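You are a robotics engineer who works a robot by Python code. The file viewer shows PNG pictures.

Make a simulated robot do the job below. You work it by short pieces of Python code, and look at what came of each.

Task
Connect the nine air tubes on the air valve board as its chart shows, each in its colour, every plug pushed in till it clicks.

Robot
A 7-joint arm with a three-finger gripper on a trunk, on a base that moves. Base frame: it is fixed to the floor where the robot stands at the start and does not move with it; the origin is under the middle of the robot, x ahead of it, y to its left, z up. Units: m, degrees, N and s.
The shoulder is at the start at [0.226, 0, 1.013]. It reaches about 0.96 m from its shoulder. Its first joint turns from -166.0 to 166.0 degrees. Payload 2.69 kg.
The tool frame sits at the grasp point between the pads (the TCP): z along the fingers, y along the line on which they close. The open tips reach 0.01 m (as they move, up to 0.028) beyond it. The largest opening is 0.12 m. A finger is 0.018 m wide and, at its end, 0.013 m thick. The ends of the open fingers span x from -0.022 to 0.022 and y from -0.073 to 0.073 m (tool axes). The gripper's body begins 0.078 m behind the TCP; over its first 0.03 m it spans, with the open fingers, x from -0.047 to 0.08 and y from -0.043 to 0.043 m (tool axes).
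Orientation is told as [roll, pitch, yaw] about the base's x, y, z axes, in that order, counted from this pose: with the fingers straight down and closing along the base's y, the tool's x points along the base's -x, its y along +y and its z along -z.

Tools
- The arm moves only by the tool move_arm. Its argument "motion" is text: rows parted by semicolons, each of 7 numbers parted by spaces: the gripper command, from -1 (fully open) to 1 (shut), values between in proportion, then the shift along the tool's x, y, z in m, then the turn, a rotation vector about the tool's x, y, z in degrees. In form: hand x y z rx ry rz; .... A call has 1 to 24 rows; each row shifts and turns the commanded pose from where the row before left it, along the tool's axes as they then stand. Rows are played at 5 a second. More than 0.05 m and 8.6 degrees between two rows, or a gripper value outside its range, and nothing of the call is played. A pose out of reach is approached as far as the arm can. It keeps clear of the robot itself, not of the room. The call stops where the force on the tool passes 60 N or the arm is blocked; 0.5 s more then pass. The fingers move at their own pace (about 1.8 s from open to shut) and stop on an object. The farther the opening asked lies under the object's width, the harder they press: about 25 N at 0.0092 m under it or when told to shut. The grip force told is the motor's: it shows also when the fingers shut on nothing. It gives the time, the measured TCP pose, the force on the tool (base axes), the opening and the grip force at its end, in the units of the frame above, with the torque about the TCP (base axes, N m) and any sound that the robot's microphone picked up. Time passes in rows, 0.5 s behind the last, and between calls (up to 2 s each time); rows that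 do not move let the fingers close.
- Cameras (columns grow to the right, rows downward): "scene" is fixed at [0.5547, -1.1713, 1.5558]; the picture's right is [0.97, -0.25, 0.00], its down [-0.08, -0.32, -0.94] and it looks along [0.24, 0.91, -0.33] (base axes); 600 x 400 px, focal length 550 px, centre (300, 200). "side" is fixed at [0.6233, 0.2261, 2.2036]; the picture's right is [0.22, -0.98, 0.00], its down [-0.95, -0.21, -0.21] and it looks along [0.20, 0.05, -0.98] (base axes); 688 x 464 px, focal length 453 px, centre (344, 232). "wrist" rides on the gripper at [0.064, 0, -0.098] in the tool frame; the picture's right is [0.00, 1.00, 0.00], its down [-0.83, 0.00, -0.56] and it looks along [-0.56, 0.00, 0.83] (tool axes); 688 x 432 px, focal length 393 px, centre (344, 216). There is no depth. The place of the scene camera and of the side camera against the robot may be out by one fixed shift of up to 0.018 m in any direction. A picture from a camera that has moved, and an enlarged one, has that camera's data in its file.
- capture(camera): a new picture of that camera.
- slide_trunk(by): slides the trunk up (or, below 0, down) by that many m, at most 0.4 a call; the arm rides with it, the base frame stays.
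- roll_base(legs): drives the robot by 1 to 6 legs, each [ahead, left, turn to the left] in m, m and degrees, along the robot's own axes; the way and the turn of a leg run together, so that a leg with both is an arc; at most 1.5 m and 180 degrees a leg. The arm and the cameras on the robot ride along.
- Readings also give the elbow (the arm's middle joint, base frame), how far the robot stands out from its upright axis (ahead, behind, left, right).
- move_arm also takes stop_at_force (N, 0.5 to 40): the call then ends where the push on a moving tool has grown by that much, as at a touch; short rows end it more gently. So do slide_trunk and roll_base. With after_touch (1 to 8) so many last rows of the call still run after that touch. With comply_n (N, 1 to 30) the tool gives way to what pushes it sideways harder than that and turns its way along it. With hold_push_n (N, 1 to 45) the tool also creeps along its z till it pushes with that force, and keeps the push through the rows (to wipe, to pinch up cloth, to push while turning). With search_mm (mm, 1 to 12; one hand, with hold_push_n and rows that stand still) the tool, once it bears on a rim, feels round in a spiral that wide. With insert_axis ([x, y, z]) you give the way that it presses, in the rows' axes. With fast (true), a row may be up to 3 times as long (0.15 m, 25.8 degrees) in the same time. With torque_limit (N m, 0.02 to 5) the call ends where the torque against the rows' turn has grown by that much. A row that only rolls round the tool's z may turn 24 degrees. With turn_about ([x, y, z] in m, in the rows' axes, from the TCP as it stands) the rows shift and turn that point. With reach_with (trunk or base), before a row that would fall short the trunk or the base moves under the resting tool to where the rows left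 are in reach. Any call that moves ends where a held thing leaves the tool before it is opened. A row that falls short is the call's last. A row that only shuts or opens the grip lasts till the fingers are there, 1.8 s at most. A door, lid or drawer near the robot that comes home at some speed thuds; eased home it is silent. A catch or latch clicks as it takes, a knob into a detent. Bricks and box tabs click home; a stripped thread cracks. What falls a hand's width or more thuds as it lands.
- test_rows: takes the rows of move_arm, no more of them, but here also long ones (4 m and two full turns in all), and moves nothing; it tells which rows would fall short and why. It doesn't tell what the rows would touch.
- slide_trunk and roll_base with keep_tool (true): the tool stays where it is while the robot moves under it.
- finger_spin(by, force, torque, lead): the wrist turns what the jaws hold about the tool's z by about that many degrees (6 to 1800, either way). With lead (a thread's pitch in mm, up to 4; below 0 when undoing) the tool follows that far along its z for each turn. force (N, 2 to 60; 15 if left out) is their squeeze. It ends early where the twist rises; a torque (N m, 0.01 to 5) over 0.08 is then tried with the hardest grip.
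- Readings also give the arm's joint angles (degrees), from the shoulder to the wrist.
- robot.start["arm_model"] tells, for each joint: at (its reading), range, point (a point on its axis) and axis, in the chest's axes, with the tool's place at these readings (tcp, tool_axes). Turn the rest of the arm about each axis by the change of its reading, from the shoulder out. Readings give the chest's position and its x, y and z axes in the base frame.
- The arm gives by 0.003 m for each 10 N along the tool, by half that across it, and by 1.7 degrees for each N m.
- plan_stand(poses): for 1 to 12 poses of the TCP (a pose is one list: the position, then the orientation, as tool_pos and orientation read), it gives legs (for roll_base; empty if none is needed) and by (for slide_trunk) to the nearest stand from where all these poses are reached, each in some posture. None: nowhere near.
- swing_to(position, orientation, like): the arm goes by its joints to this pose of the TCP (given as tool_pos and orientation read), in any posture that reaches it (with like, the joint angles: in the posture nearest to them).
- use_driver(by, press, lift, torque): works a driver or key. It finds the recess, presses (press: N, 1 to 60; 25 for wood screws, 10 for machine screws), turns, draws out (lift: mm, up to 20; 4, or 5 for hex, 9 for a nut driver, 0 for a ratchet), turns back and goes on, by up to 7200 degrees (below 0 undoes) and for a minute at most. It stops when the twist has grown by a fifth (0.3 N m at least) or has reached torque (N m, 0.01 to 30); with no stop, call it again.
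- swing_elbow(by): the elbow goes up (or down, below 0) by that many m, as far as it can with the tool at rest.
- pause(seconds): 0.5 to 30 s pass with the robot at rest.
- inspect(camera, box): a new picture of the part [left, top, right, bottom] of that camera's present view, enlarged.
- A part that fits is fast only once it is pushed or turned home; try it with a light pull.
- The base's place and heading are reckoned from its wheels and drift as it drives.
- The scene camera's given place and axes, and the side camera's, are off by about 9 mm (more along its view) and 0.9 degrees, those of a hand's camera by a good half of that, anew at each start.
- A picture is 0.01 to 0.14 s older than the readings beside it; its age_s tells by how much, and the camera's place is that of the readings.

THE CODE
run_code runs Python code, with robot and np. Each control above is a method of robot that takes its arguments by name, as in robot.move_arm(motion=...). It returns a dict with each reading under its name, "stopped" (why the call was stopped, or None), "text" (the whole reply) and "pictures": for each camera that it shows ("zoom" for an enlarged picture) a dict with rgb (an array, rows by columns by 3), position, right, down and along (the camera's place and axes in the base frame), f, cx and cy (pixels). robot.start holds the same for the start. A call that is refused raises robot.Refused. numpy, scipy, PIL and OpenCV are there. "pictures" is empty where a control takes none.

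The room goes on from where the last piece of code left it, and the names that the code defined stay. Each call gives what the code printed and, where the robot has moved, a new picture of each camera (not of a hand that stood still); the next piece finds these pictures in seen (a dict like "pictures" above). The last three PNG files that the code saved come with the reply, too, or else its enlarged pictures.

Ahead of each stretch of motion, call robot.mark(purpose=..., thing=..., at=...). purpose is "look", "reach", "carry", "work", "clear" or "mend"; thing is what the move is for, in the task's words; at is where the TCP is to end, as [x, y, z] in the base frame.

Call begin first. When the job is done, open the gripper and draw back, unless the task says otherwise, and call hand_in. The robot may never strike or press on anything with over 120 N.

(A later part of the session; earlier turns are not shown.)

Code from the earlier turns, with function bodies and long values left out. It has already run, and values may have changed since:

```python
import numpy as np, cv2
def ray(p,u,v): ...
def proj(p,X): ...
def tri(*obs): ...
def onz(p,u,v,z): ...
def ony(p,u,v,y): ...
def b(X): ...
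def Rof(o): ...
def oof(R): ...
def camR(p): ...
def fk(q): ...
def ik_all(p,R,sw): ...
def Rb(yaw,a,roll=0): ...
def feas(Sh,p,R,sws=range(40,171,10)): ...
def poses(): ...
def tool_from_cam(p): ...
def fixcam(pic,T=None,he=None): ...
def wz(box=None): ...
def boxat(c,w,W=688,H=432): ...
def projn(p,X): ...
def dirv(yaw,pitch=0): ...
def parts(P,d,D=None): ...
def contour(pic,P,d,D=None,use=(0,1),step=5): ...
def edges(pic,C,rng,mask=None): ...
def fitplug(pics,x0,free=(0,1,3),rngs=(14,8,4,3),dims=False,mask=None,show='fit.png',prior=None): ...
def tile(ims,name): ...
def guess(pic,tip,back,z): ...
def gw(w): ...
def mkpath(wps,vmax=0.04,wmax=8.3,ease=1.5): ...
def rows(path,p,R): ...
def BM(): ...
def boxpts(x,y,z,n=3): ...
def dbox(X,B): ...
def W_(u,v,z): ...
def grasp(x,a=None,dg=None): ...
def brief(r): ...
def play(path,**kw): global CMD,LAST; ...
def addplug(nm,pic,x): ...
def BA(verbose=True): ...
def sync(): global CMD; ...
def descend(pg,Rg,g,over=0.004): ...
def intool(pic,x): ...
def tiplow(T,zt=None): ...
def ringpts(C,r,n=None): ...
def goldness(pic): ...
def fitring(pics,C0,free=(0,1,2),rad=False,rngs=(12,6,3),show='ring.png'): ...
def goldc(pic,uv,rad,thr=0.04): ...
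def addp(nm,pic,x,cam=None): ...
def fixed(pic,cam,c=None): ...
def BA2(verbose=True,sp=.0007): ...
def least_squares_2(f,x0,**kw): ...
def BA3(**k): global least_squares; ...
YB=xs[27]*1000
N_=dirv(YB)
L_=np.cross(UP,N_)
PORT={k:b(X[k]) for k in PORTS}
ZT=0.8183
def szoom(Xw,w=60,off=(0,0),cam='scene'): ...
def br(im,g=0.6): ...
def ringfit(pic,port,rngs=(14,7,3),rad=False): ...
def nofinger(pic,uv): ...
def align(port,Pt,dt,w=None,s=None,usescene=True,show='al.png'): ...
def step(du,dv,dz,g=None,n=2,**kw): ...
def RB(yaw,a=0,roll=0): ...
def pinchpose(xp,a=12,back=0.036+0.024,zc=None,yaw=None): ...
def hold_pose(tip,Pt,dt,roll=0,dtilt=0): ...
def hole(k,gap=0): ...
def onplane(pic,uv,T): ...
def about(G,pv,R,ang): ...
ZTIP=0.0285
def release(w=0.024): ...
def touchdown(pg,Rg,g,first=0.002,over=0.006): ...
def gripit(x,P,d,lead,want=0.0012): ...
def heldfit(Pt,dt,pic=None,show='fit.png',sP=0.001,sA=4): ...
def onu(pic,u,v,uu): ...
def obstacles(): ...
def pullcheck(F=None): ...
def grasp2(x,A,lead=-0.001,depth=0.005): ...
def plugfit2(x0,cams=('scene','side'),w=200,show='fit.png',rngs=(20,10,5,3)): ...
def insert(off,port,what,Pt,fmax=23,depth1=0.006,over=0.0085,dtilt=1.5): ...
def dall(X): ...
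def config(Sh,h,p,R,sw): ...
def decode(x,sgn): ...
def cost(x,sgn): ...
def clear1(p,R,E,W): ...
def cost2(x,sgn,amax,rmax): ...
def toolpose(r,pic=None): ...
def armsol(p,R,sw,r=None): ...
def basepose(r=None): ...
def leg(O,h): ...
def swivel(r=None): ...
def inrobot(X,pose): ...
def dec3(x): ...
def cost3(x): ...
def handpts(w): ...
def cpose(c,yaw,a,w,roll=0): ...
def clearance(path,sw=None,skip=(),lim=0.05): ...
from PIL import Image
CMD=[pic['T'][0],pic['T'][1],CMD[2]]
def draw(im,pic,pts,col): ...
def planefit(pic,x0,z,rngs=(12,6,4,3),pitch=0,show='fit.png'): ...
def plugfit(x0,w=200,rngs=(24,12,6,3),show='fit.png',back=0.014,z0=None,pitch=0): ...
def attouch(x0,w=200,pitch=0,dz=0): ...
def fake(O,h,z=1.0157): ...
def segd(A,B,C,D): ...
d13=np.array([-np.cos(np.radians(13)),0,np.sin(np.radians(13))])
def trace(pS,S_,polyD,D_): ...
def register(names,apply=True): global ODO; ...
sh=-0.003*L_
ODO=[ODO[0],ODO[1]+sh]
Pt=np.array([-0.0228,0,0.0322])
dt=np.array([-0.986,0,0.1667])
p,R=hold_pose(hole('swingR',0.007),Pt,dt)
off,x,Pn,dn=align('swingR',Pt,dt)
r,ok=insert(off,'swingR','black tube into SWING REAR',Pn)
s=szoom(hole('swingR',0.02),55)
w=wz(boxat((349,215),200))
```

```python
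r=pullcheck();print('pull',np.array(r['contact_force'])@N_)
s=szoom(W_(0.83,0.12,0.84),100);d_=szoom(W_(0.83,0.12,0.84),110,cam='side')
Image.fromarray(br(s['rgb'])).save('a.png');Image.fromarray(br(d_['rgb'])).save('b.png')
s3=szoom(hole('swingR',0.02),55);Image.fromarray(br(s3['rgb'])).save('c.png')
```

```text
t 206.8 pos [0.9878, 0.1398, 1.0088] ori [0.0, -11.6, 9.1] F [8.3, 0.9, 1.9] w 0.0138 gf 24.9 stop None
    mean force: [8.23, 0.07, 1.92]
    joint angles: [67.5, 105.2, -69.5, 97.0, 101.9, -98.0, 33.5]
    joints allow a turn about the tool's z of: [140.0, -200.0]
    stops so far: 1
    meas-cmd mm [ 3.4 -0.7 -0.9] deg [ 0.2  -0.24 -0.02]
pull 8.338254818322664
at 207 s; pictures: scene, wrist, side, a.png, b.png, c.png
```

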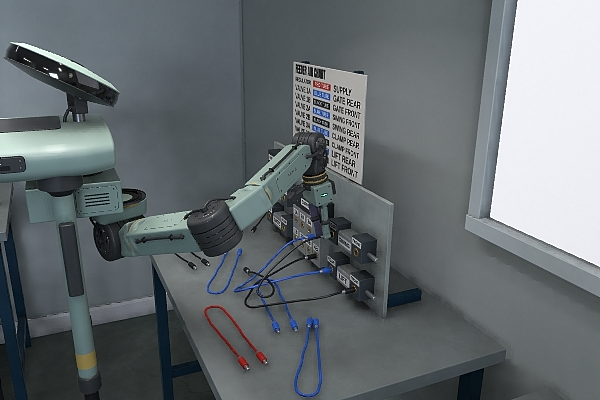

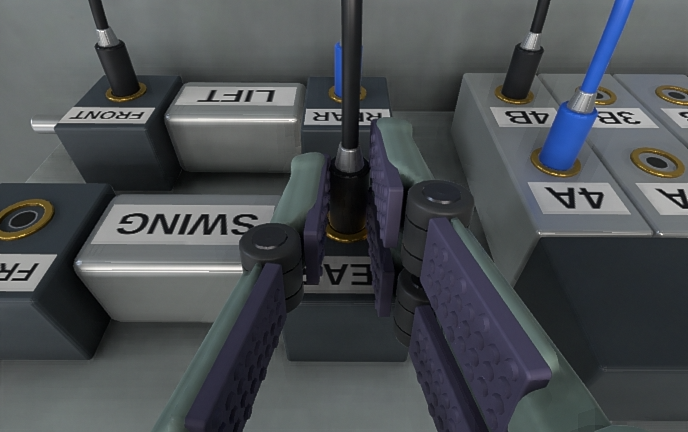

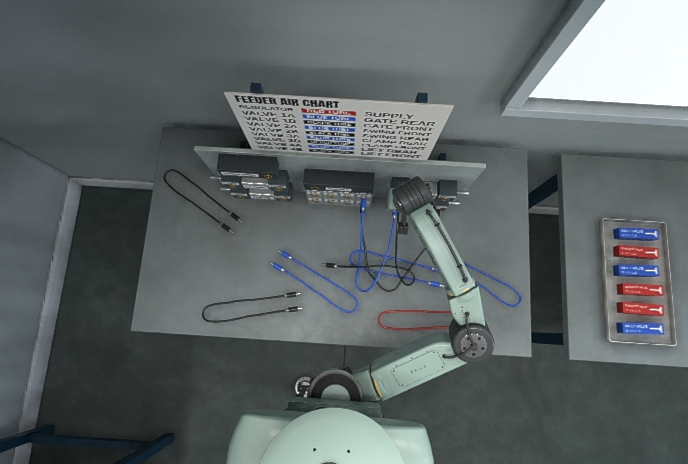

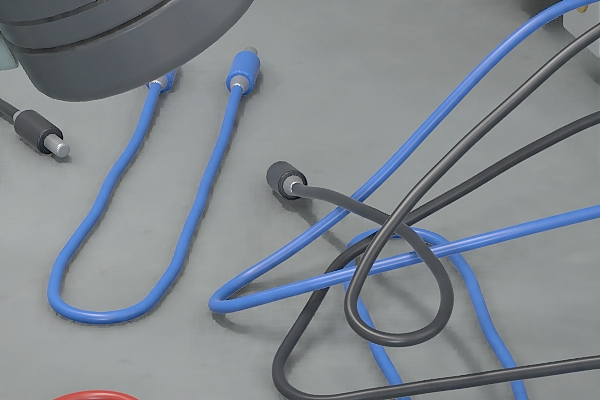

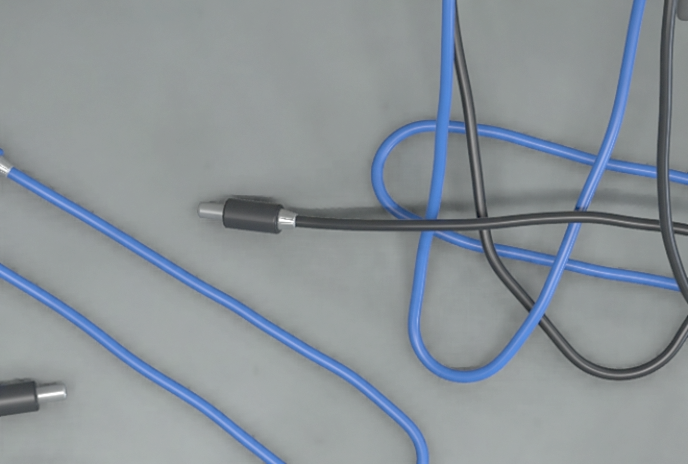

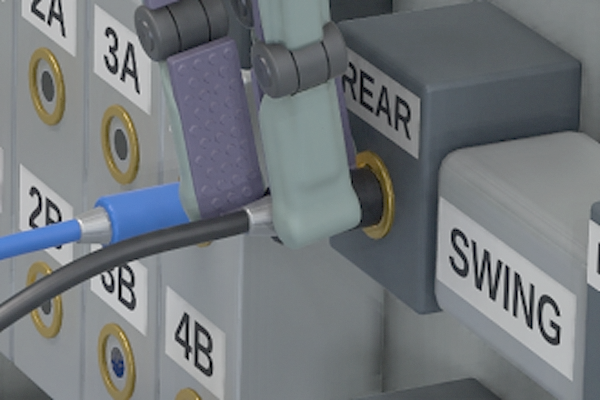

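```python
g0=guess(d_,(200,209),(280,218),ZT+0.01);g0[4]=-15
xf,e,g_=fitplug([s,d_],g0,free=(0,1,2,3,4),rngs=(16,10,6,3),show='fit.png')
print(b(xf[:3]),xf[3]-YB,xf[4],e,g_,'tip z',(xf[:3]+0.014*dirv(xf[3],xf[4]))[2]-ZT,'shoulder z',xf[2]-ZT)
X,er=tri((s,297,189),(d_,296,219));print('collar end',b(X),er)
X,er=tri((s,350,204),(d_,433,226));print('cross',b(X),er)
```

```text
[0.84   0.1785 0.8257] 81.99540149885993 -20.561550634705366 0.7083593064613639 0.6481481481481481 tip z 0.0024479681341864623 shoulder z 0.007364955868727319
collar end [0.8362 0.145  0.8347] [0.0012, 0.0012]
cross [0.8367 0.078  0.8564] [0.0015, 0.0015]
at 207 s; pictures: fit.png
```

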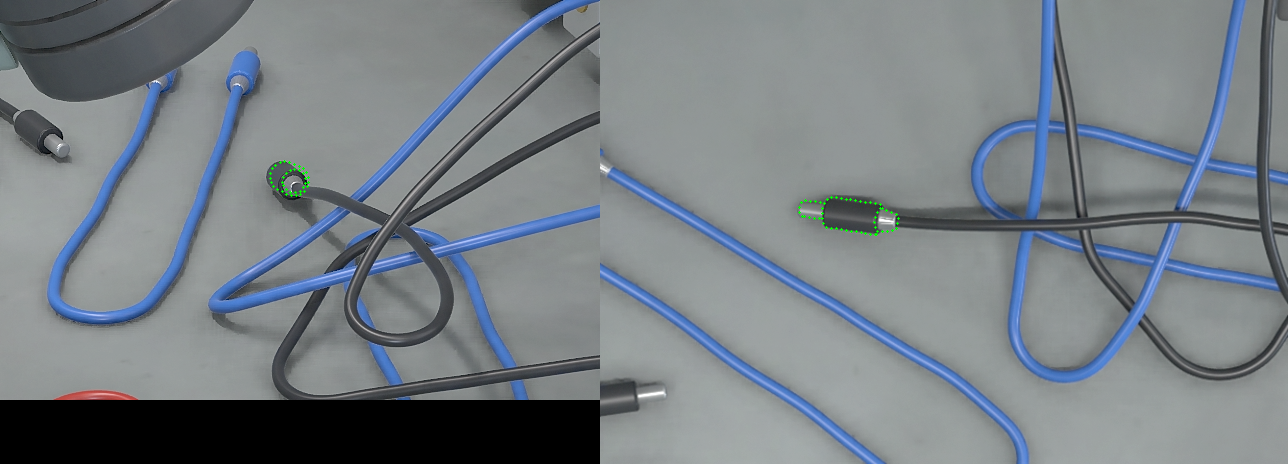

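```python
xf=np.array([*W_(0.840,0.1785,0.8263),YB+82,-16.])
def graspv(x,A,P=(-0.0228,0,0.0304)):
    R=Rof([0,-(A+x[4]),x[3]]);P=np.array(P);p=np.array(x[:3])-R@P
    low=min((p+R@np.array([sx,0,ZTIP]))[2] for sx in (-.022,.022))-ZT
    print('hand tilt',round(A+x[4],1),'tips over table mm',round(low*1000,1));return p,R
pg,Rg=graspv(xf,13.5);g=gw(0.028)
sync();p0,Rr=CMD[:2]
robot.mark(purpose='clear',thing='black tube plug in SWING REAR',at=list(map(float,p0+[0,0,0.05]-0.025*N_)))
release(0.026)
up=(p0+[0,0,0.05]-0.025*N_,Rr,g)
path=mkpath([tuple(CMD),(p0+[0,0,0.02]-0.006*N_,Rr,gw(0.026)),up,(W_(0.87,0.11,1.02),RB(50,4),g),(pg+[0,0,0.07],Rg,g),(pg+[0,0,0.03],Rg,g)],vmax=0.04,ease=2)
clearance(path,lim=0.04);print(len(path))
robot.mark(purpose='reach',thing='black tube plug',at=list(map(float,pg)))
play(path)
full=wz();w=wz(boxat(proj(full,xf[:3]-0.014*dirv(xf[3],xf[4])),200))
xa,e,g_=fitplug([w],xf,free=(0,1,2,3,4),rngs=(24,12,6,3),mask=nofinger,show='fit.png',prior=lambda z:[(z[2]-xf[2])/0.001,(z[4]-xf[4])/3]);print(b(xa[:3]),xa[3]-YB,xa[4],e,g_)
xb,e,g_=fitplug([w,s,d_],xa[:5],free=(0,1,2,3,4),rngs=(10,6,3),mask=nofinger,show='fit2.png');print(b(xb[:3]),xb[3]-YB,xb[4],e,g_)
```

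```text
hand tilt -2.5 tips over table mm 9.9
t 208.0 pos [0.9867, 0.1413, 1.009] ori [0.0, -11.6, 9.1] F [-0.1, 0.8, 0.4] w 0.0266 gf 0.0 stop None
    mean force: [0.24, 0.01, 0.1]
    joint angles: [67.5, 105.1, -69.4, 97.2, 101.8, -98.0, 33.6]
    joints allow a turn about the tool's z of: [140.0, -200.0]
    stops so far: 1
    meas-cmd mm [-0.3  0.5  0.7] deg [-0.02  0.05 -0.1 ]
clear {'fing': (0.003, 'cylRhi', 0), 'link': (0.03, 'cylRhi', 0)}
q min [  57.   96.  -74.   96.  102. -105.   -8.] max [ 71. 109. -60. 130. 117. -99.  33.]
15
t 211.4 pos [0.7984, 0.29, 0.8918] ori [0.8, 2.5, 90.7] F [0.5, 0.8, -0.1] w 0.0284 gf 0.0 stop None
    joint angles: [58.8, 101.1, -75.3, 129.8, 108.4, -96.5, -8.8]
    joints allow a turn about the tool's z of: [190.0, -160.0]
    stops so far: 1
    meas-cmd mm [-3.   0.1  4.1] deg [-0.01  0.8  -0.38]
[0.8394 0.1787 0.8241] 85.24142630388194 -13.865220957194634 0.3910034075973186 0.835820895522388
[0.8394 0.1786 0.8243] 85.24273350829164 -14.039509067425506 0.518808659975121 0.8253968253968254
at 211 s; pictures: scene, wrist, side, fit.png, fit2.png
```

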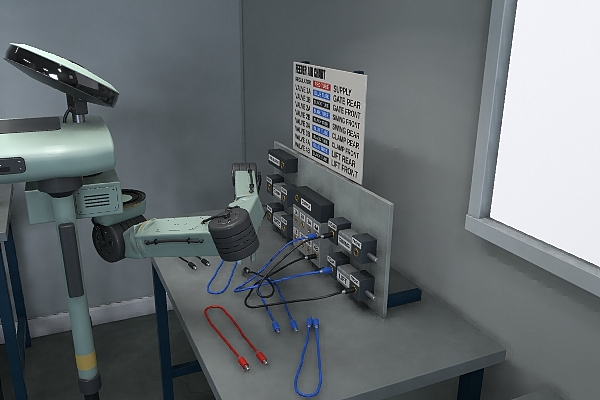

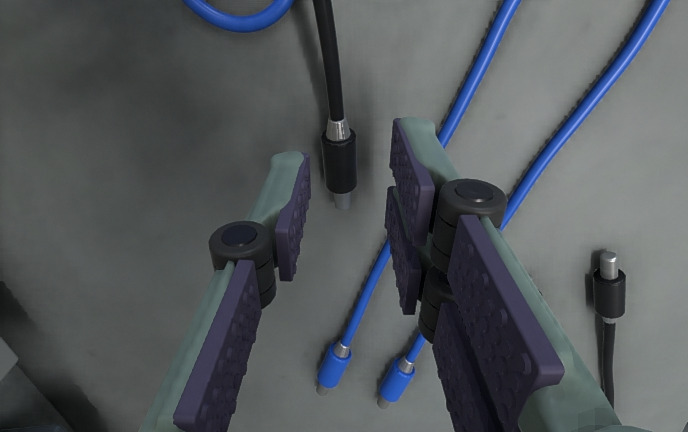

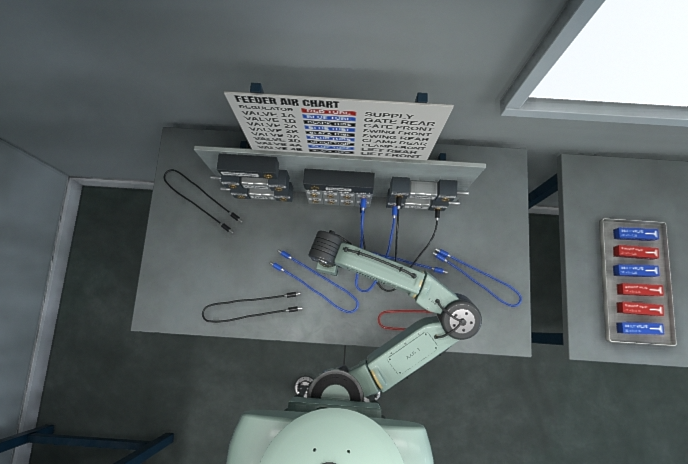

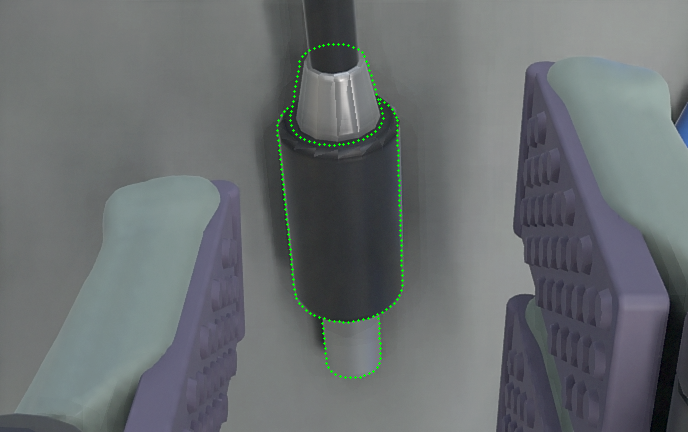

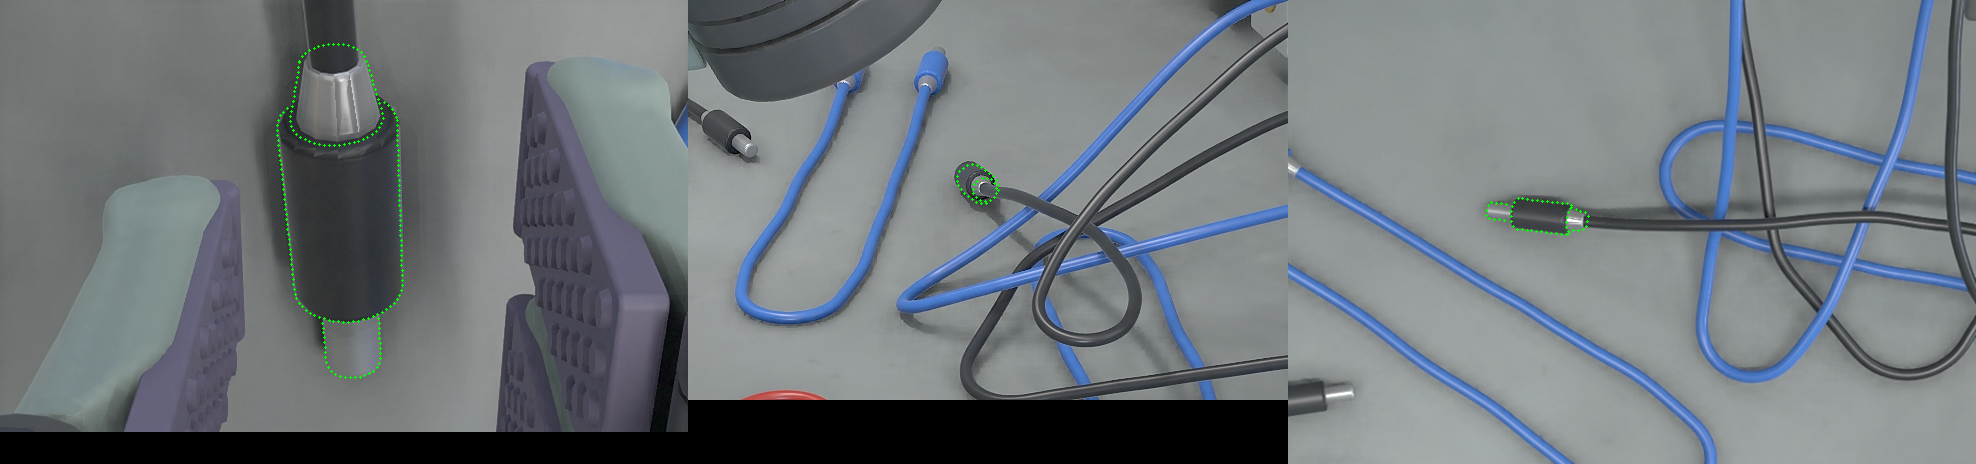

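```python
xb=xb[:5].copy();pg,Rg=graspv(xb,13.5)
CMD=[w['T'][0],w['T'][1],CMD[2]]
play(mkpath([tuple(CMD),(pg+[0,0,0.012],Rg,g),(pg,Rg,g)],vmax=0.012,ease=1.5))
T=sync();full=wz();w=wz(boxat((350,200),200))
xc,e,g_=fitplug([w],xb,free=(0,1,2,3,4),rngs=(16,10,6,3),mask=nofinger,show='fit.png',prior=lambda z:[(z[4]+14)/0.5]);print(b(xc[:3]),xc[3]-YB,xc[4],e,g_)
P,d=intool(w,xc);print(P,d,'lead',(P-np.array([-0.022,0,ZTIP]))@d,'rear',P-0.028*d)
s=szoom(xc[:3],50);Image.fromarray(br(s['rgb'])).save('a.png')
```

```text
hand tilt -0.5 tips over table mm 7.9
t 212.8 pos [0.8013, 0.2882, 0.8537] ori [-0.1, 0.4, 94.1] F [-1.1, -1.0, -0.9] w 0.0284 gf 0.2 stop None
    joint angles: [60.4, 97.6, -79.7, 132.2, 102.2, -92.9, -12.8]
    joints allow a turn about the tool's z of: [190.0, -160.0]
    stops so far: 1
    meas-cmd mm [-0.8 -0.7 -1.2] deg [ 0.15 -0.09 -0.19]
[0.8392 0.1782 0.8248] 85.14804102083137 -14.091238475445621 0.48838223421020377 0.7880794701986755
[-0.0233  0.0001  0.0283] [-0.9718 -0.0006  0.2356] lead 0.001256689052419072 rear [0.0039 0.0001 0.0217]
at 213 s; pictures: scene, wrist, side, fit.png, a.png
```

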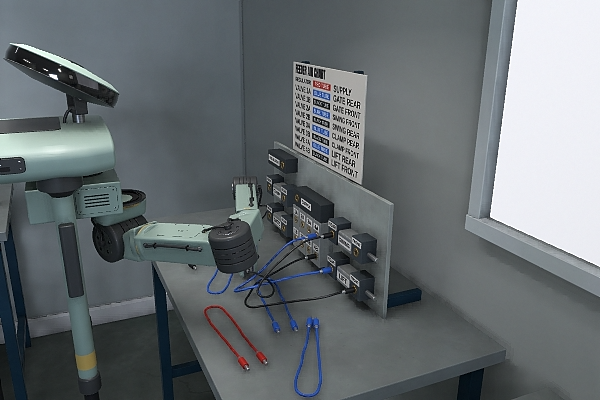

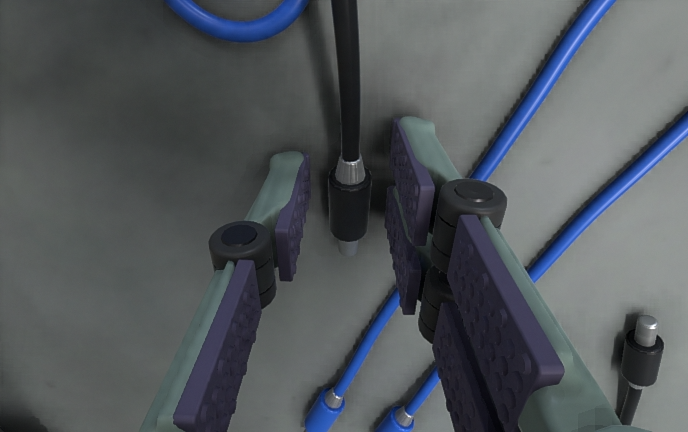

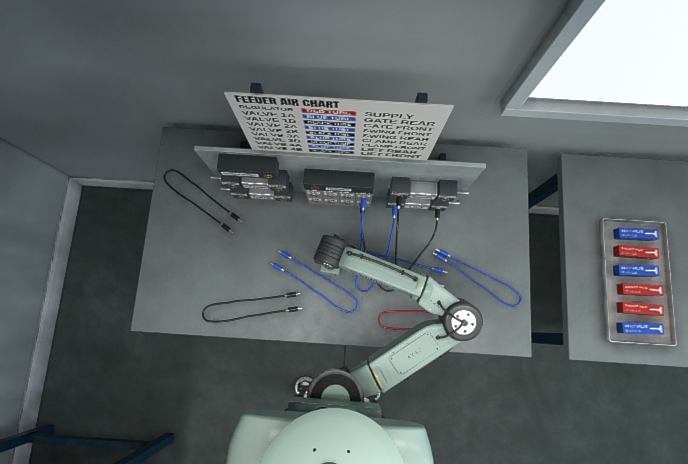

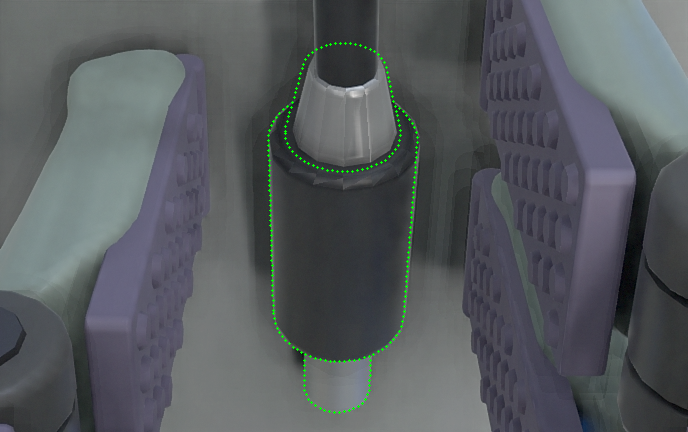

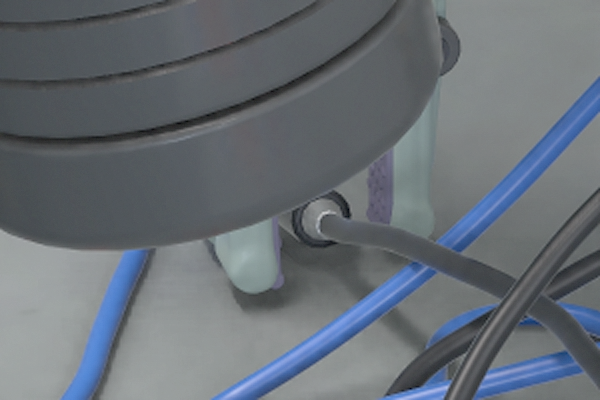

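```python
p0,Rr,g=CMD;want=np.array([-0.0228,0,0.0305]);p1=p0+Rr@(P-want)
play([(p1,Rr,g),(p1,Rr,1)])
Pt,dt=want.copy(),np.array([d[0],0,d[2]])
pH,RH=hold_pose(hole('2B',0.007),Pt,dt)
robot.mark(purpose='carry',thing='black tube plug',at=list(map(float,pH)))
Pt,dt,_=heldfit(Pt,dt)
mid=(W_(0.885,0.19,0.915),RB(45,9),1);pre=(pH-0.025*N_+[0,0,0.003],RH,1)
path=mkpath([tuple(CMD),(p1+[0,0,0.025],Rr,1),mid,pre],vmax=0.02,wmax=7,ease=2);clearance(path+[(pH,RH,1),(pH+0.021*N_,RH,1)],lim=0.03)
play(path)
Pt,dt,_=heldfit(Pt,dt,show='fit2.png');print(swivel())
s=szoom(W_(0.9,0.1,0.88),130);Image.fromarray(br(s['rgb'])).save('a.png')
```

```text
t 213.6 pos [0.8022, 0.2888, 0.8555] ori [-0.1, 0.4, 94.1] F [-0.2, 0.2, 0.1] w 0.0141 gf 24.9 stop None
    joint angles: [60.3, 97.7, -79.5, 132.0, 102.5, -93.0, -12.7]
    joints allow a turn about the tool's z of: [190.0, -160.0]
    stops so far: 1
    meas-cmd mm [ 0.3  0.3 -0. ] deg [ 0.06  0.   -0.16]
held: P [-0.0226  0.0001  0.0306] d [-0.9724 -0.0022  0.2333] tilt 13.5 rear [0.0046 0.0002 0.024 ] fit 0.39 0.83
clear {'fing': (0.002, 'valve', 17), 'link': (0.014, 'valve', 17), 'body': (0.021, 'valve', 17), 'box': (0.003, 'valve', 17), 'neck': (0.026, 'valve', 17)}
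q min [ 49.  98. -79. 111.  92. -94. -13.] max [ 61. 102. -73. 132. 108. -89.  67.]
t 217.3 pos [0.9094, 0.3255, 0.907] ori [-0.3, -13.9, 9.1] F [-0.1, -0.1, 0.2] w 0.0142 gf 25.1 stop None
    joint angles: [54.1, 106.5, -80.0, 119.6, 96.3, -85.0, 67.1]
    joints allow a turn about the tool's z of: [110.0, -240.0]
    stops so far: 1
    meas-cmd mm [0.2 0.4 1.1] deg [-0.25 -0.31 -0.02]
held: P [-0.0226  0.      0.0306] d [-0.9714  0.0112  0.2372] tilt 13.7 rear [ 0.0046 -0.0003  0.0239] fit 0.42 0.94
99.72035558349393
at 218 s; pictures: scene, wrist, side, fit.png, fit2.png, a.png
```

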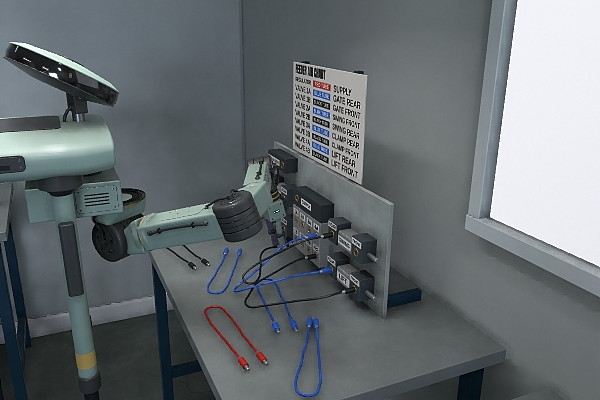

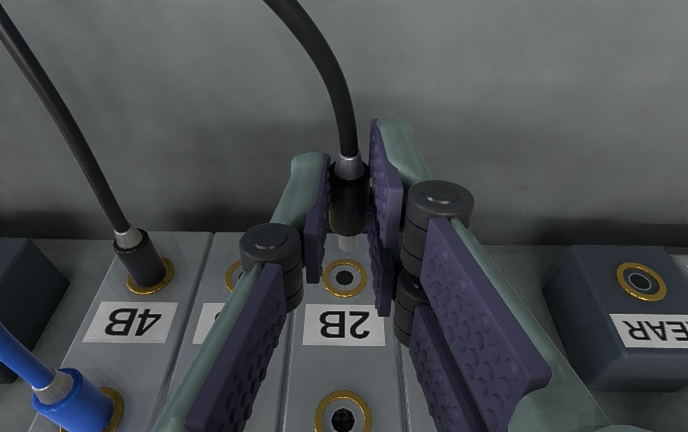

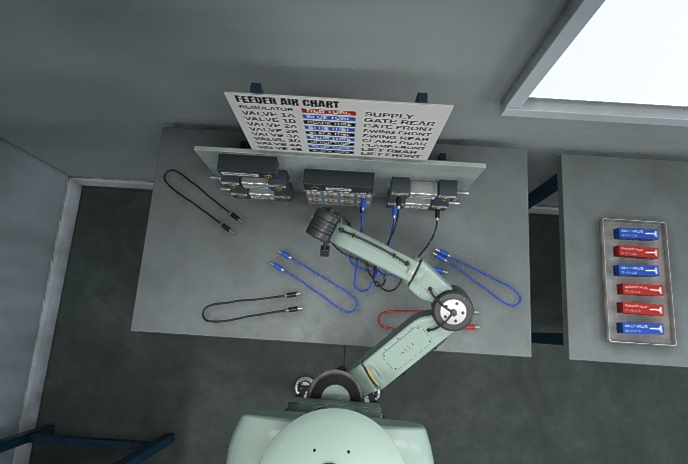

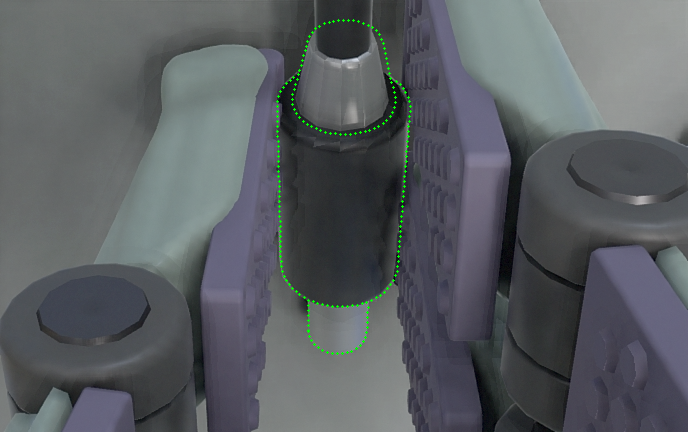

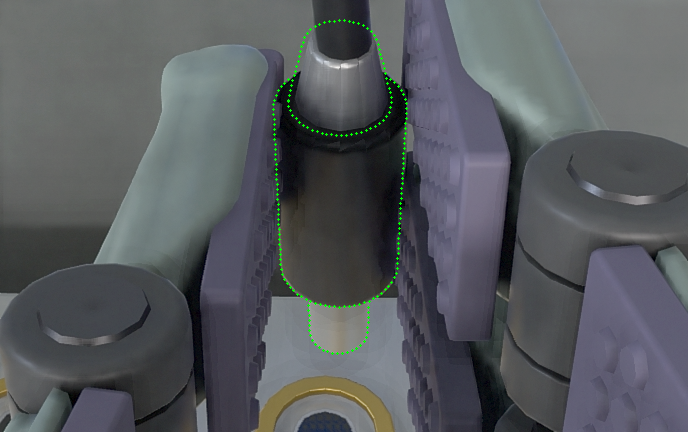

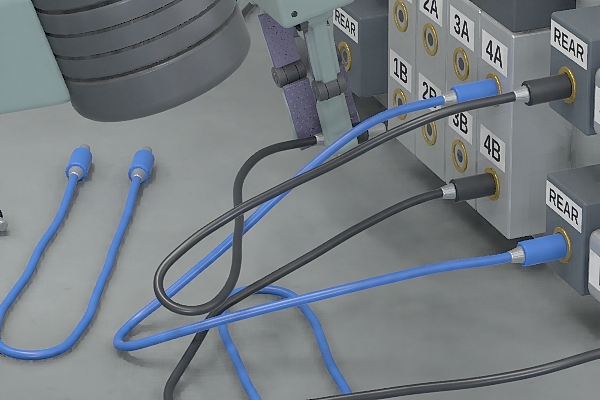

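```python
BIAS=np.array([0.0013,0,-0.0017])
Pt=Pt+BIAS;Pt[1]=0
p,R=hold_pose(hole('2B',0.007),Pt,dt)
play(mkpath([tuple(CMD),(p,R,1)],vmax=0.012,ease=1.5))
off,x,Pn,dn=align('2B',Pt,dt)
off2,*_=align('2B',Pt,dt,usescene=False,show='al2.png')
s=szoom(hole('2B',0.02),40);Image.fromarray(br(s['rgb'])).save('a.png')
```

```text
t 219.0 pos [0.9357, 0.3305, 0.9016] ori [-0.3, -13.7, 8.9] F [0.3, 0.7, -0.1] w 0.0142 gf 24.6 stop None
    joint angles: [51.5, 105.4, -81.9, 114.6, 94.8, -85.0, 64.7]
    joints allow a turn about the tool's z of: [110.0, -230.0]
    stops so far: 1
    meas-cmd mm [-0.   0.9 -0. ] deg [-0.29 -0.02  0.42]
 ring off mm [ 0.13 -1.06] 71 0.5
 ring off mm [ 1.17 -0.47] 62 0.03
tip - hole mm (in,left,up) [-5.96  1.65 -0.07] yaw 0.0 pitch 0.2 fit 0.51 0.84 | held [-0.0221  0.0002  0.0301] [-0.9719  0.003   0.2352]
 ring off mm [ 0.13 -1.09] 69 0.46
tip - hole mm (in,left,up) [-4.69  1.62 -0.92] yaw 0.2 pitch 0.7 fit 0.5 0.97 | held [-0.0231  0.0002  0.0314] [-0.9743  0.0051  0.2253]
at 219 s; pictures: scene, wrist, side, al.png, al2.png, a.png
```

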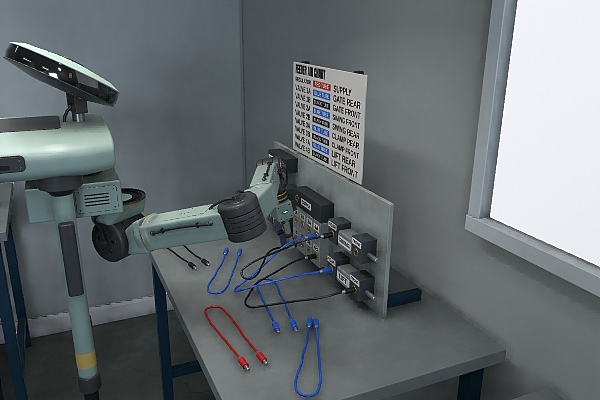

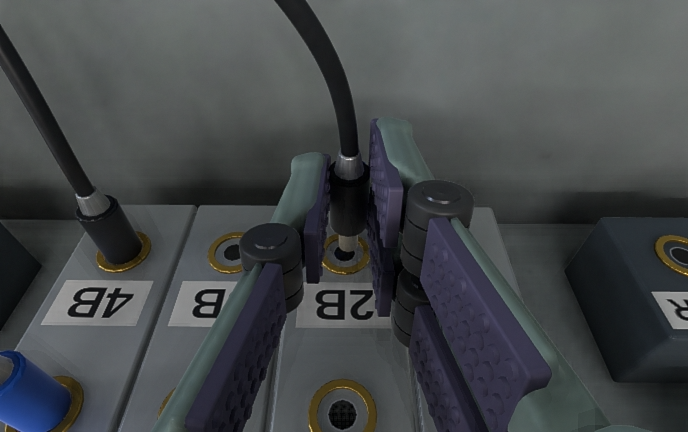

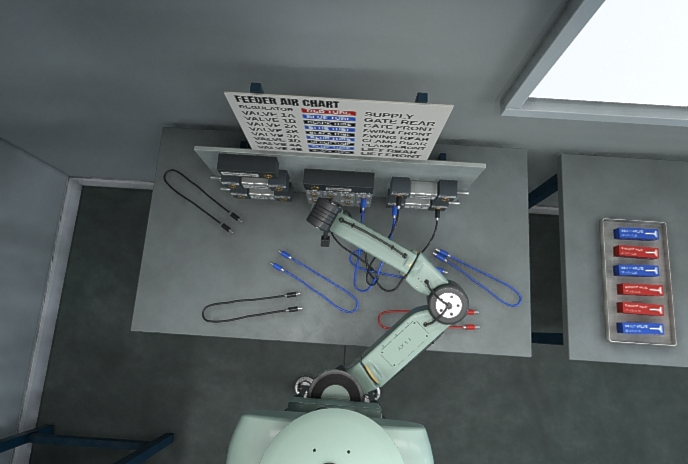

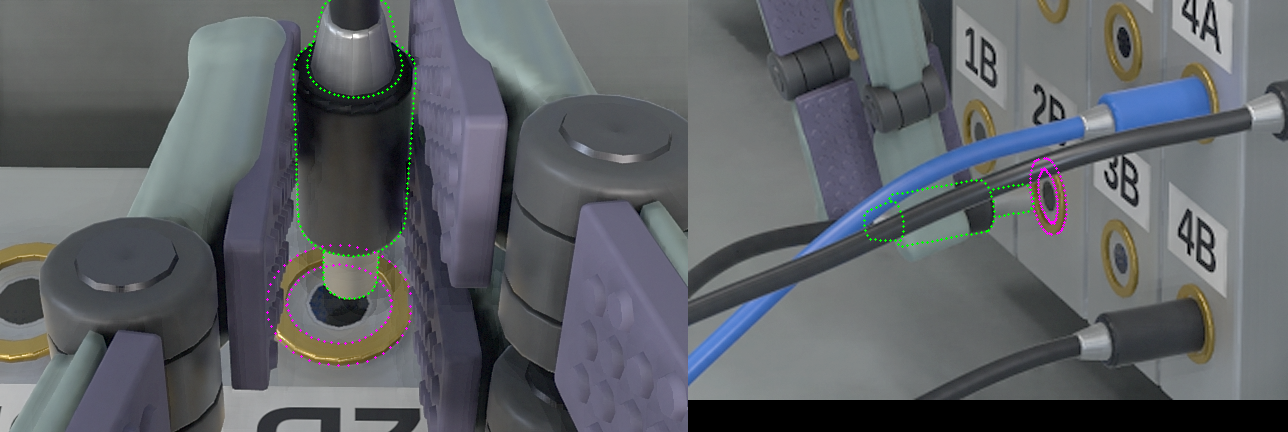

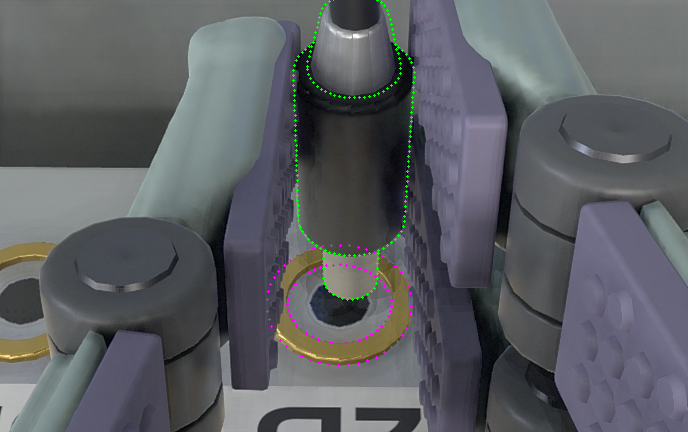

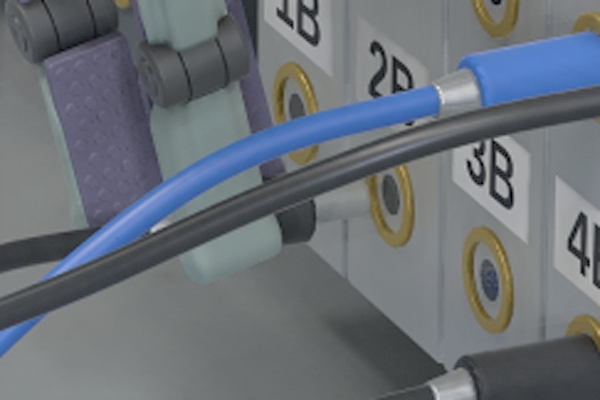

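```python
off[2]=0.00005
r,ok=insert(off,'2B','black tube into VALVE 2B',Pn)
print(ok)
if ok:
    r=pullcheck();print('pull',np.array(r['contact_force'])@N_)
s=szoom(hole('2B',0.02),55);w=wz(boxat((349,215),200));tile([br(w['rgb']),br(s['rgb'])],'a.png')
```

```text
t 220.8 pos [0.9466, 0.3312, 0.9019] ori [-0.2, -13.6, 8.8] F [-2.9, 0.8, -0.2] w 0.0142 gf 24.7 stop None
    joint angles: [50.8, 105.1, -82.2, 112.5, 94.7, -85.3, 63.2]
    joints allow a turn about the tool's z of: [110.0, -230.0]
    stops so far: 1
    meas-cmd mm [-0.9 -0.   0.5] deg [ 0.06  0.17 -0.17]
t 222.8 pos [0.9559, 0.3317, 0.9031] ori [-0.4, -13.9, 8.9] F [-20.8, -5.6, -0.3] w 0.0138 gf 24.5 stop None
    joint angles: [49.7, 104.7, -82.7, 110.7, 93.8, -85.3, 62.3]
    joints allow a turn about the tool's z of: [110.0, -230.0]
    heard: snap
    stops so far: 1
    meas-cmd mm [-7.2 -2.   2.5] deg [-0.32  1.33 -0.13]
went [0.0204 0.0005 0.0017] gap was 0.005956446295394236 torque [-0.13, 0.48, 0.05]
True
t 223.8 pos [0.9555, 0.3326, 0.9013] ori [0.1, -15.2, 8.8] F [6.2, 4.3, -1.7] w 0.0138 gf 24.6 stop None
    mean force: [5.9, 3.67, -3.18]
    joint angles: [50.9, 105.5, -82.6, 112.3, 93.5, -83.6, 63.1]
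    joints allow a turn about the tool's z of: [110.0, -230.0]
    stops so far: 1
    meas-cmd mm [3.1 0.6 0.7] deg [ 0.36  0.12 -0.09]
pull 6.7991060992092285
at 224 s; pictures: scene, wrist, side, a.png
```

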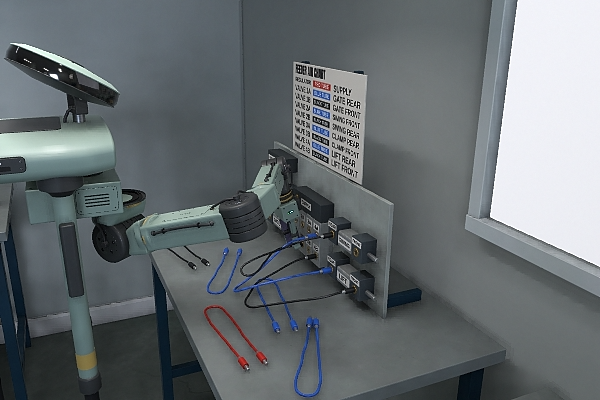

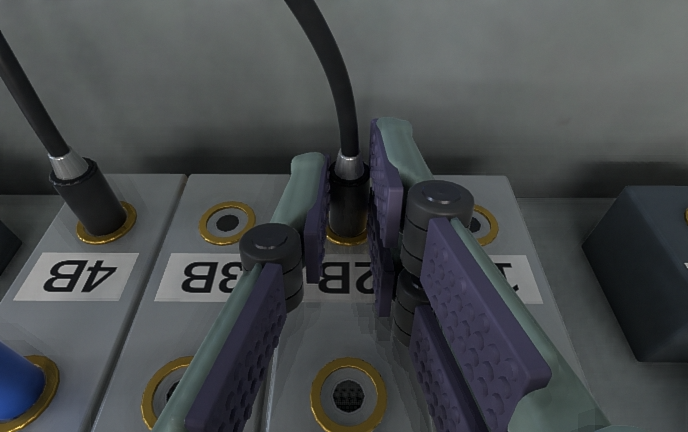

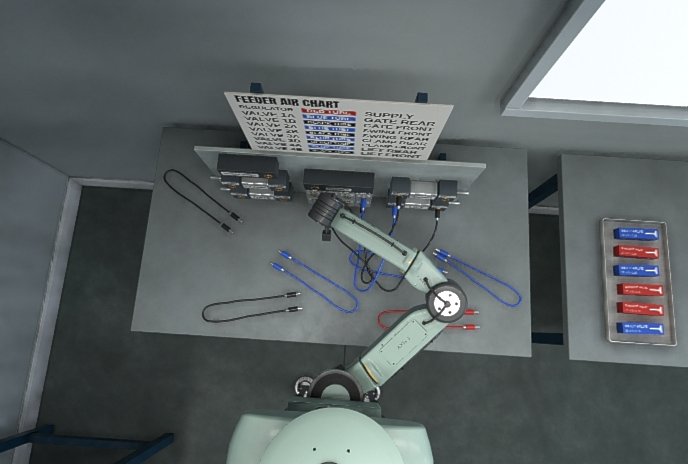

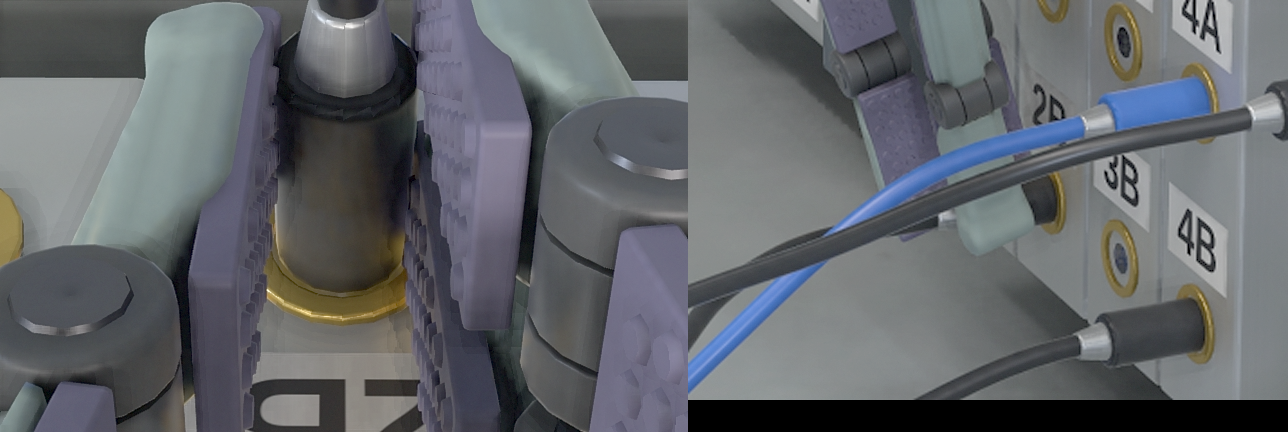

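```python
dL=szoom(W_(0.97,0.49,ZT),100,cam='side');dF=szoom(W_(0.73,0.29,ZT),100,cam='side');dall=szoom(W_(0.9,0.42,ZT),260,cam='side')
Image.fromarray(br(dL['rgb'])).save('a.png');Image.fromarray(br(dF['rgb'])).save('b.png');Image.fromarray(br(dall['rgb'])).save('c.png')
```

```text
at 224 s; pictures: a.png, b.png, c.png
```

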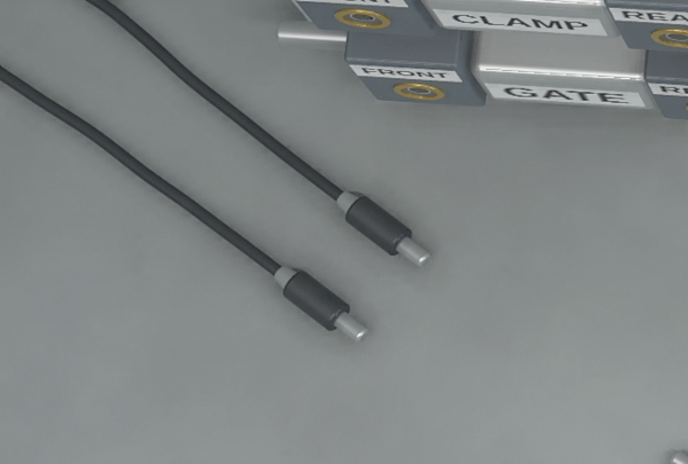

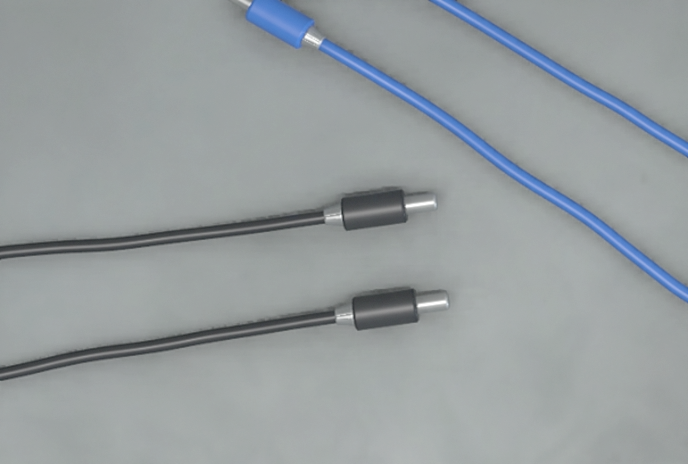

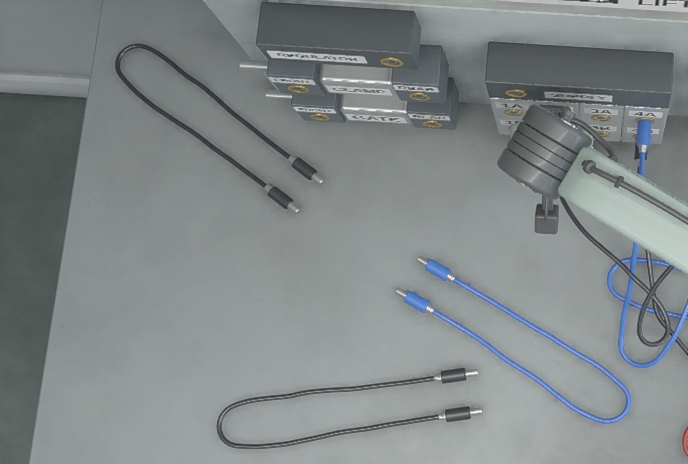

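```python
zc=ZT+0.0075;LP={}
for nm,pc,tp,bk in (('kLo',dL,(362,334),(290,280)),('kLi',dL,(425,259),(352,205)),('kFu',dF,(437,200),(342,213)),('kFl',dF,(448,299),(354,312))):
    xq,e,g_=fitplug([pc],guess(pc,tp,bk,zc),free=(0,1,3),rngs=(10,6,3),show=None);LP[nm]=xq[:5];print(nm,b(xq[:3]),round(xq[3]-YB,1),round(e,2),round(g_,2))
for nm,tp,bk in (('bLu',(418,259),(450,276)),('bLl',(397,291),(428,308))):
    xq,e,g_=fitplug([dall],guess(dall,tp,bk,zc),free=(0,1,3),rngs=(6,4,3),show=None);LP[nm]=xq[:5];print(nm,b(xq[:3]),round(xq[3]-YB,1),round(e,2),round(g_,2))
def pickpose(x,a=13):
    R=Rof([0,-a,x[3]]);return np.array(x[:3])-R@np.array([-0.0205,0,0.0313]),R
P13=np.array([-0.0215,0,0.031])
poses={k:pickpose(LP[k]) for k in ('kLo','kFl','kFu','bLu','bLl')}
for k,(u,v,y) in (('bY',(0.83,-0.175,-100)),('bR',(0.91,-0.17,60)),('red',(0.70,-0.27,-86))): poses[k]=pickpose([*W_(u,v,zc),YB+y])
for k in ('1B','gateF','clampF','gateR','clampR','swingF','reg','supply','3B'): poses[k]=hold_pose(hole(k,-0.014),P13,d13 if k not in('swingF','reg','supply') else dirv(180,8))
for su,sv in ((0.496,0.124),(0.42,0.2),(0.38,0.25),(0.36,0.3),(0.34,0.25),(0.32,0.33),(0.36,0.38)):
  for sw in (100,120):
    f=fake((su-0.226,sv),0);o=[]
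    for k,(p,R) in poses.items():
        s_=armsol(p,R,sw,f)
        if not s_: o.append(k+':--');continue
        q=s_[0];bad=''.join(n for n,c in (('2',q[1]>124),('3',abs(q[2])>147),('4',q[3]>147),('6',q[5]<-115)) if c)
        o.append('%s:%d%s'%(k,(q[6]+90)%360-90,'!'+bad if bad else ''))
    print(su,sv,sw,' '.join(o))
```

```text
kLo [0.9292 0.4882 0.8258] -123.3 0.45 0.92
kLi [0.9659 0.464  0.8258] -123.4 0.31 0.98
kFu [0.7458 0.2643 0.8258] -75.6 0.8 0.65
kFl [0.7027 0.2554 0.8258] -75.5 0.55 0.72
bLu [0.8685 0.3187 0.8258] 64.4 0.04 0.76
bLl [0.8304 0.3396 0.8258] 62.2 0.45 0.89
0.496 0.124 100 kLo:197 kFl:193 kFu:186 bLu:20 bLl:31 bY:126 bR:-57 red:92 1B:66 gateF:79 clampF:74 gateR:74 clampR:69 swingF:10 reg:60 supply:56 3B:55
0.496 0.124 120 kLo:193 kFl:186 kFu:180 bLu:15 bLl:26 bY:124 bR:-65 red:90 1B:63 gateF:76 clampF:70!2 gateR:71 clampR:64!2 swingF:4!2 reg:55!2 supply:50!2 3B:51
0.42 0.2 100 kLo:185 kFl:171 kFu:165 bLu:0 bLl:10 bY:113 bR:-70 red:84 1B:49 gateF:65 clampF:60 gateR:58 clampR:53 swingF:-8 reg:44 supply:39 3B:38
0.42 0.2 120 kLo:181 kFl:165 kFu:161 bLu:-5 bLl:5 bY:111 bR:-77 red:83 1B:46 gateF:62 clampF:56!2 gateR:55 clampR:49!2 swingF:-11 reg:39!2 supply:34!2 3B:34
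0.38 0.25 100 kLo:177 kFl:158 kFu:154 bLu:-10 bLl:0 bY:104 bR:-83 red:78 1B:39 gateF:57 clampF:51 gateR:49 clampR:44 swingF:-- reg:33 supply:29 3B:28
0.38 0.25 120 kLo:174 kFl:153 kFu:150 bLu:-16 bLl:-7 bY:102 bR:-87 red:76 1B:36 gateF:54 clampF:48 gateR:45 clampR:40!2 swingF:-- reg:29!2 supply:24!2 3B:24
0.36 0.3 100 kLo:173 kFl:147 kFu:144 bLu:-18 bLl:-9 bY:95 bR:-- red:70 1B:31 gateF:51 clampF:46 gateR:41 clampR:37 swingF:-- reg:25 supply:20 3B:19
0.36 0.3 120 kLo:170 kFl:144 kFu:141 bLu:-25 bLl:-16 bY:93 bR:-- red:68 1B:27 gateF:48 clampF:42 gateR:38 clampR:32!2 swingF:-- reg:21!2 supply:16!2 3B:15
0.34 0.25 100 kLo:166 kFl:153 kFu:149 bLu:-14 bLl:-4 bY:102 bR:-- red:78 1B:34 gateF:50 clampF:44 gateR:43 clampR:37 swingF:-- reg:20 supply:22 3B:23
0.34 0.25 120 kLo:164 kFl:149 kFu:145 bLu:-20 bLl:-11 bY:100 bR:-- red:76 1B:31 gateF:47 clampF:41 gateR:40 clampR:34 swingF:-- reg:18 supply:18 3B:19
0.32 0.33 100 kLo:163 kFl:139 kFu:136 bLu:-26 bLl:-17 bY:86 bR:-- red:64 1B:22 gateF:42 clampF:37 gateR:33 clampR:27 swingF:-- reg:-- supply:8 3B:10
0.32 0.33 120 kLo:161 kFl:136 kFu:134 bLu:-33 bLl:-24 bY:85 bR:-- red:62 1B:19 gateF:40 clampF:34 gateR:29 clampR:24 swingF:-- reg:-- supply:5 3B:6
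0.36 0.38 100 kLo:171 kFl:133 kFu:132 bLu:-29 bLl:-21 bY:80 bR:-- red:55 1B:21 gateF:46 clampF:41 gateR:33 clampR:29 swingF:-- reg:17 supply:10 3B:8
0.36 0.38 120 kLo:168 kFl:130 kFu:130 bLu:-37 bLl:-29 bY:78 bR:-- red:53 1B:17 gateF:43 clampF:37 gateR:30 clampR:24!2 swingF:-- reg:14!2 supply:6 3B:4
at 224 s; pictures: none, as the robot has not moved
```

```python
S=fixed(seen['scene'],'scene');D=fixed(seen['side'],'side')
print(b(onz(D,172,437,0)),b(onz(S,28,345,0)),b(onz(S,24,400,0)),b(onz(S,12,186,0.82)),b(onz(S,8,250,0.82)))
Image.fromarray(br(robot.inspect(camera='side',box=[0,300,240,464])['pictures']['zoom']['rgb'],.5)).save('a.png')
Image.fromarray(br(robot.inspect(camera='scene',box=[0,160,300,400])['pictures']['zoom']['rgb'],.5)).save('b.png')
```

```text
[0.1223 0.8583 0.    ] [0.1207 1.4233 0.    ] [0.1086 0.983  0.    ] [0.1686 1.4073 0.82  ] [0.1797 0.6393 0.82  ]
at 224 s; pictures: a.png, b.png
```

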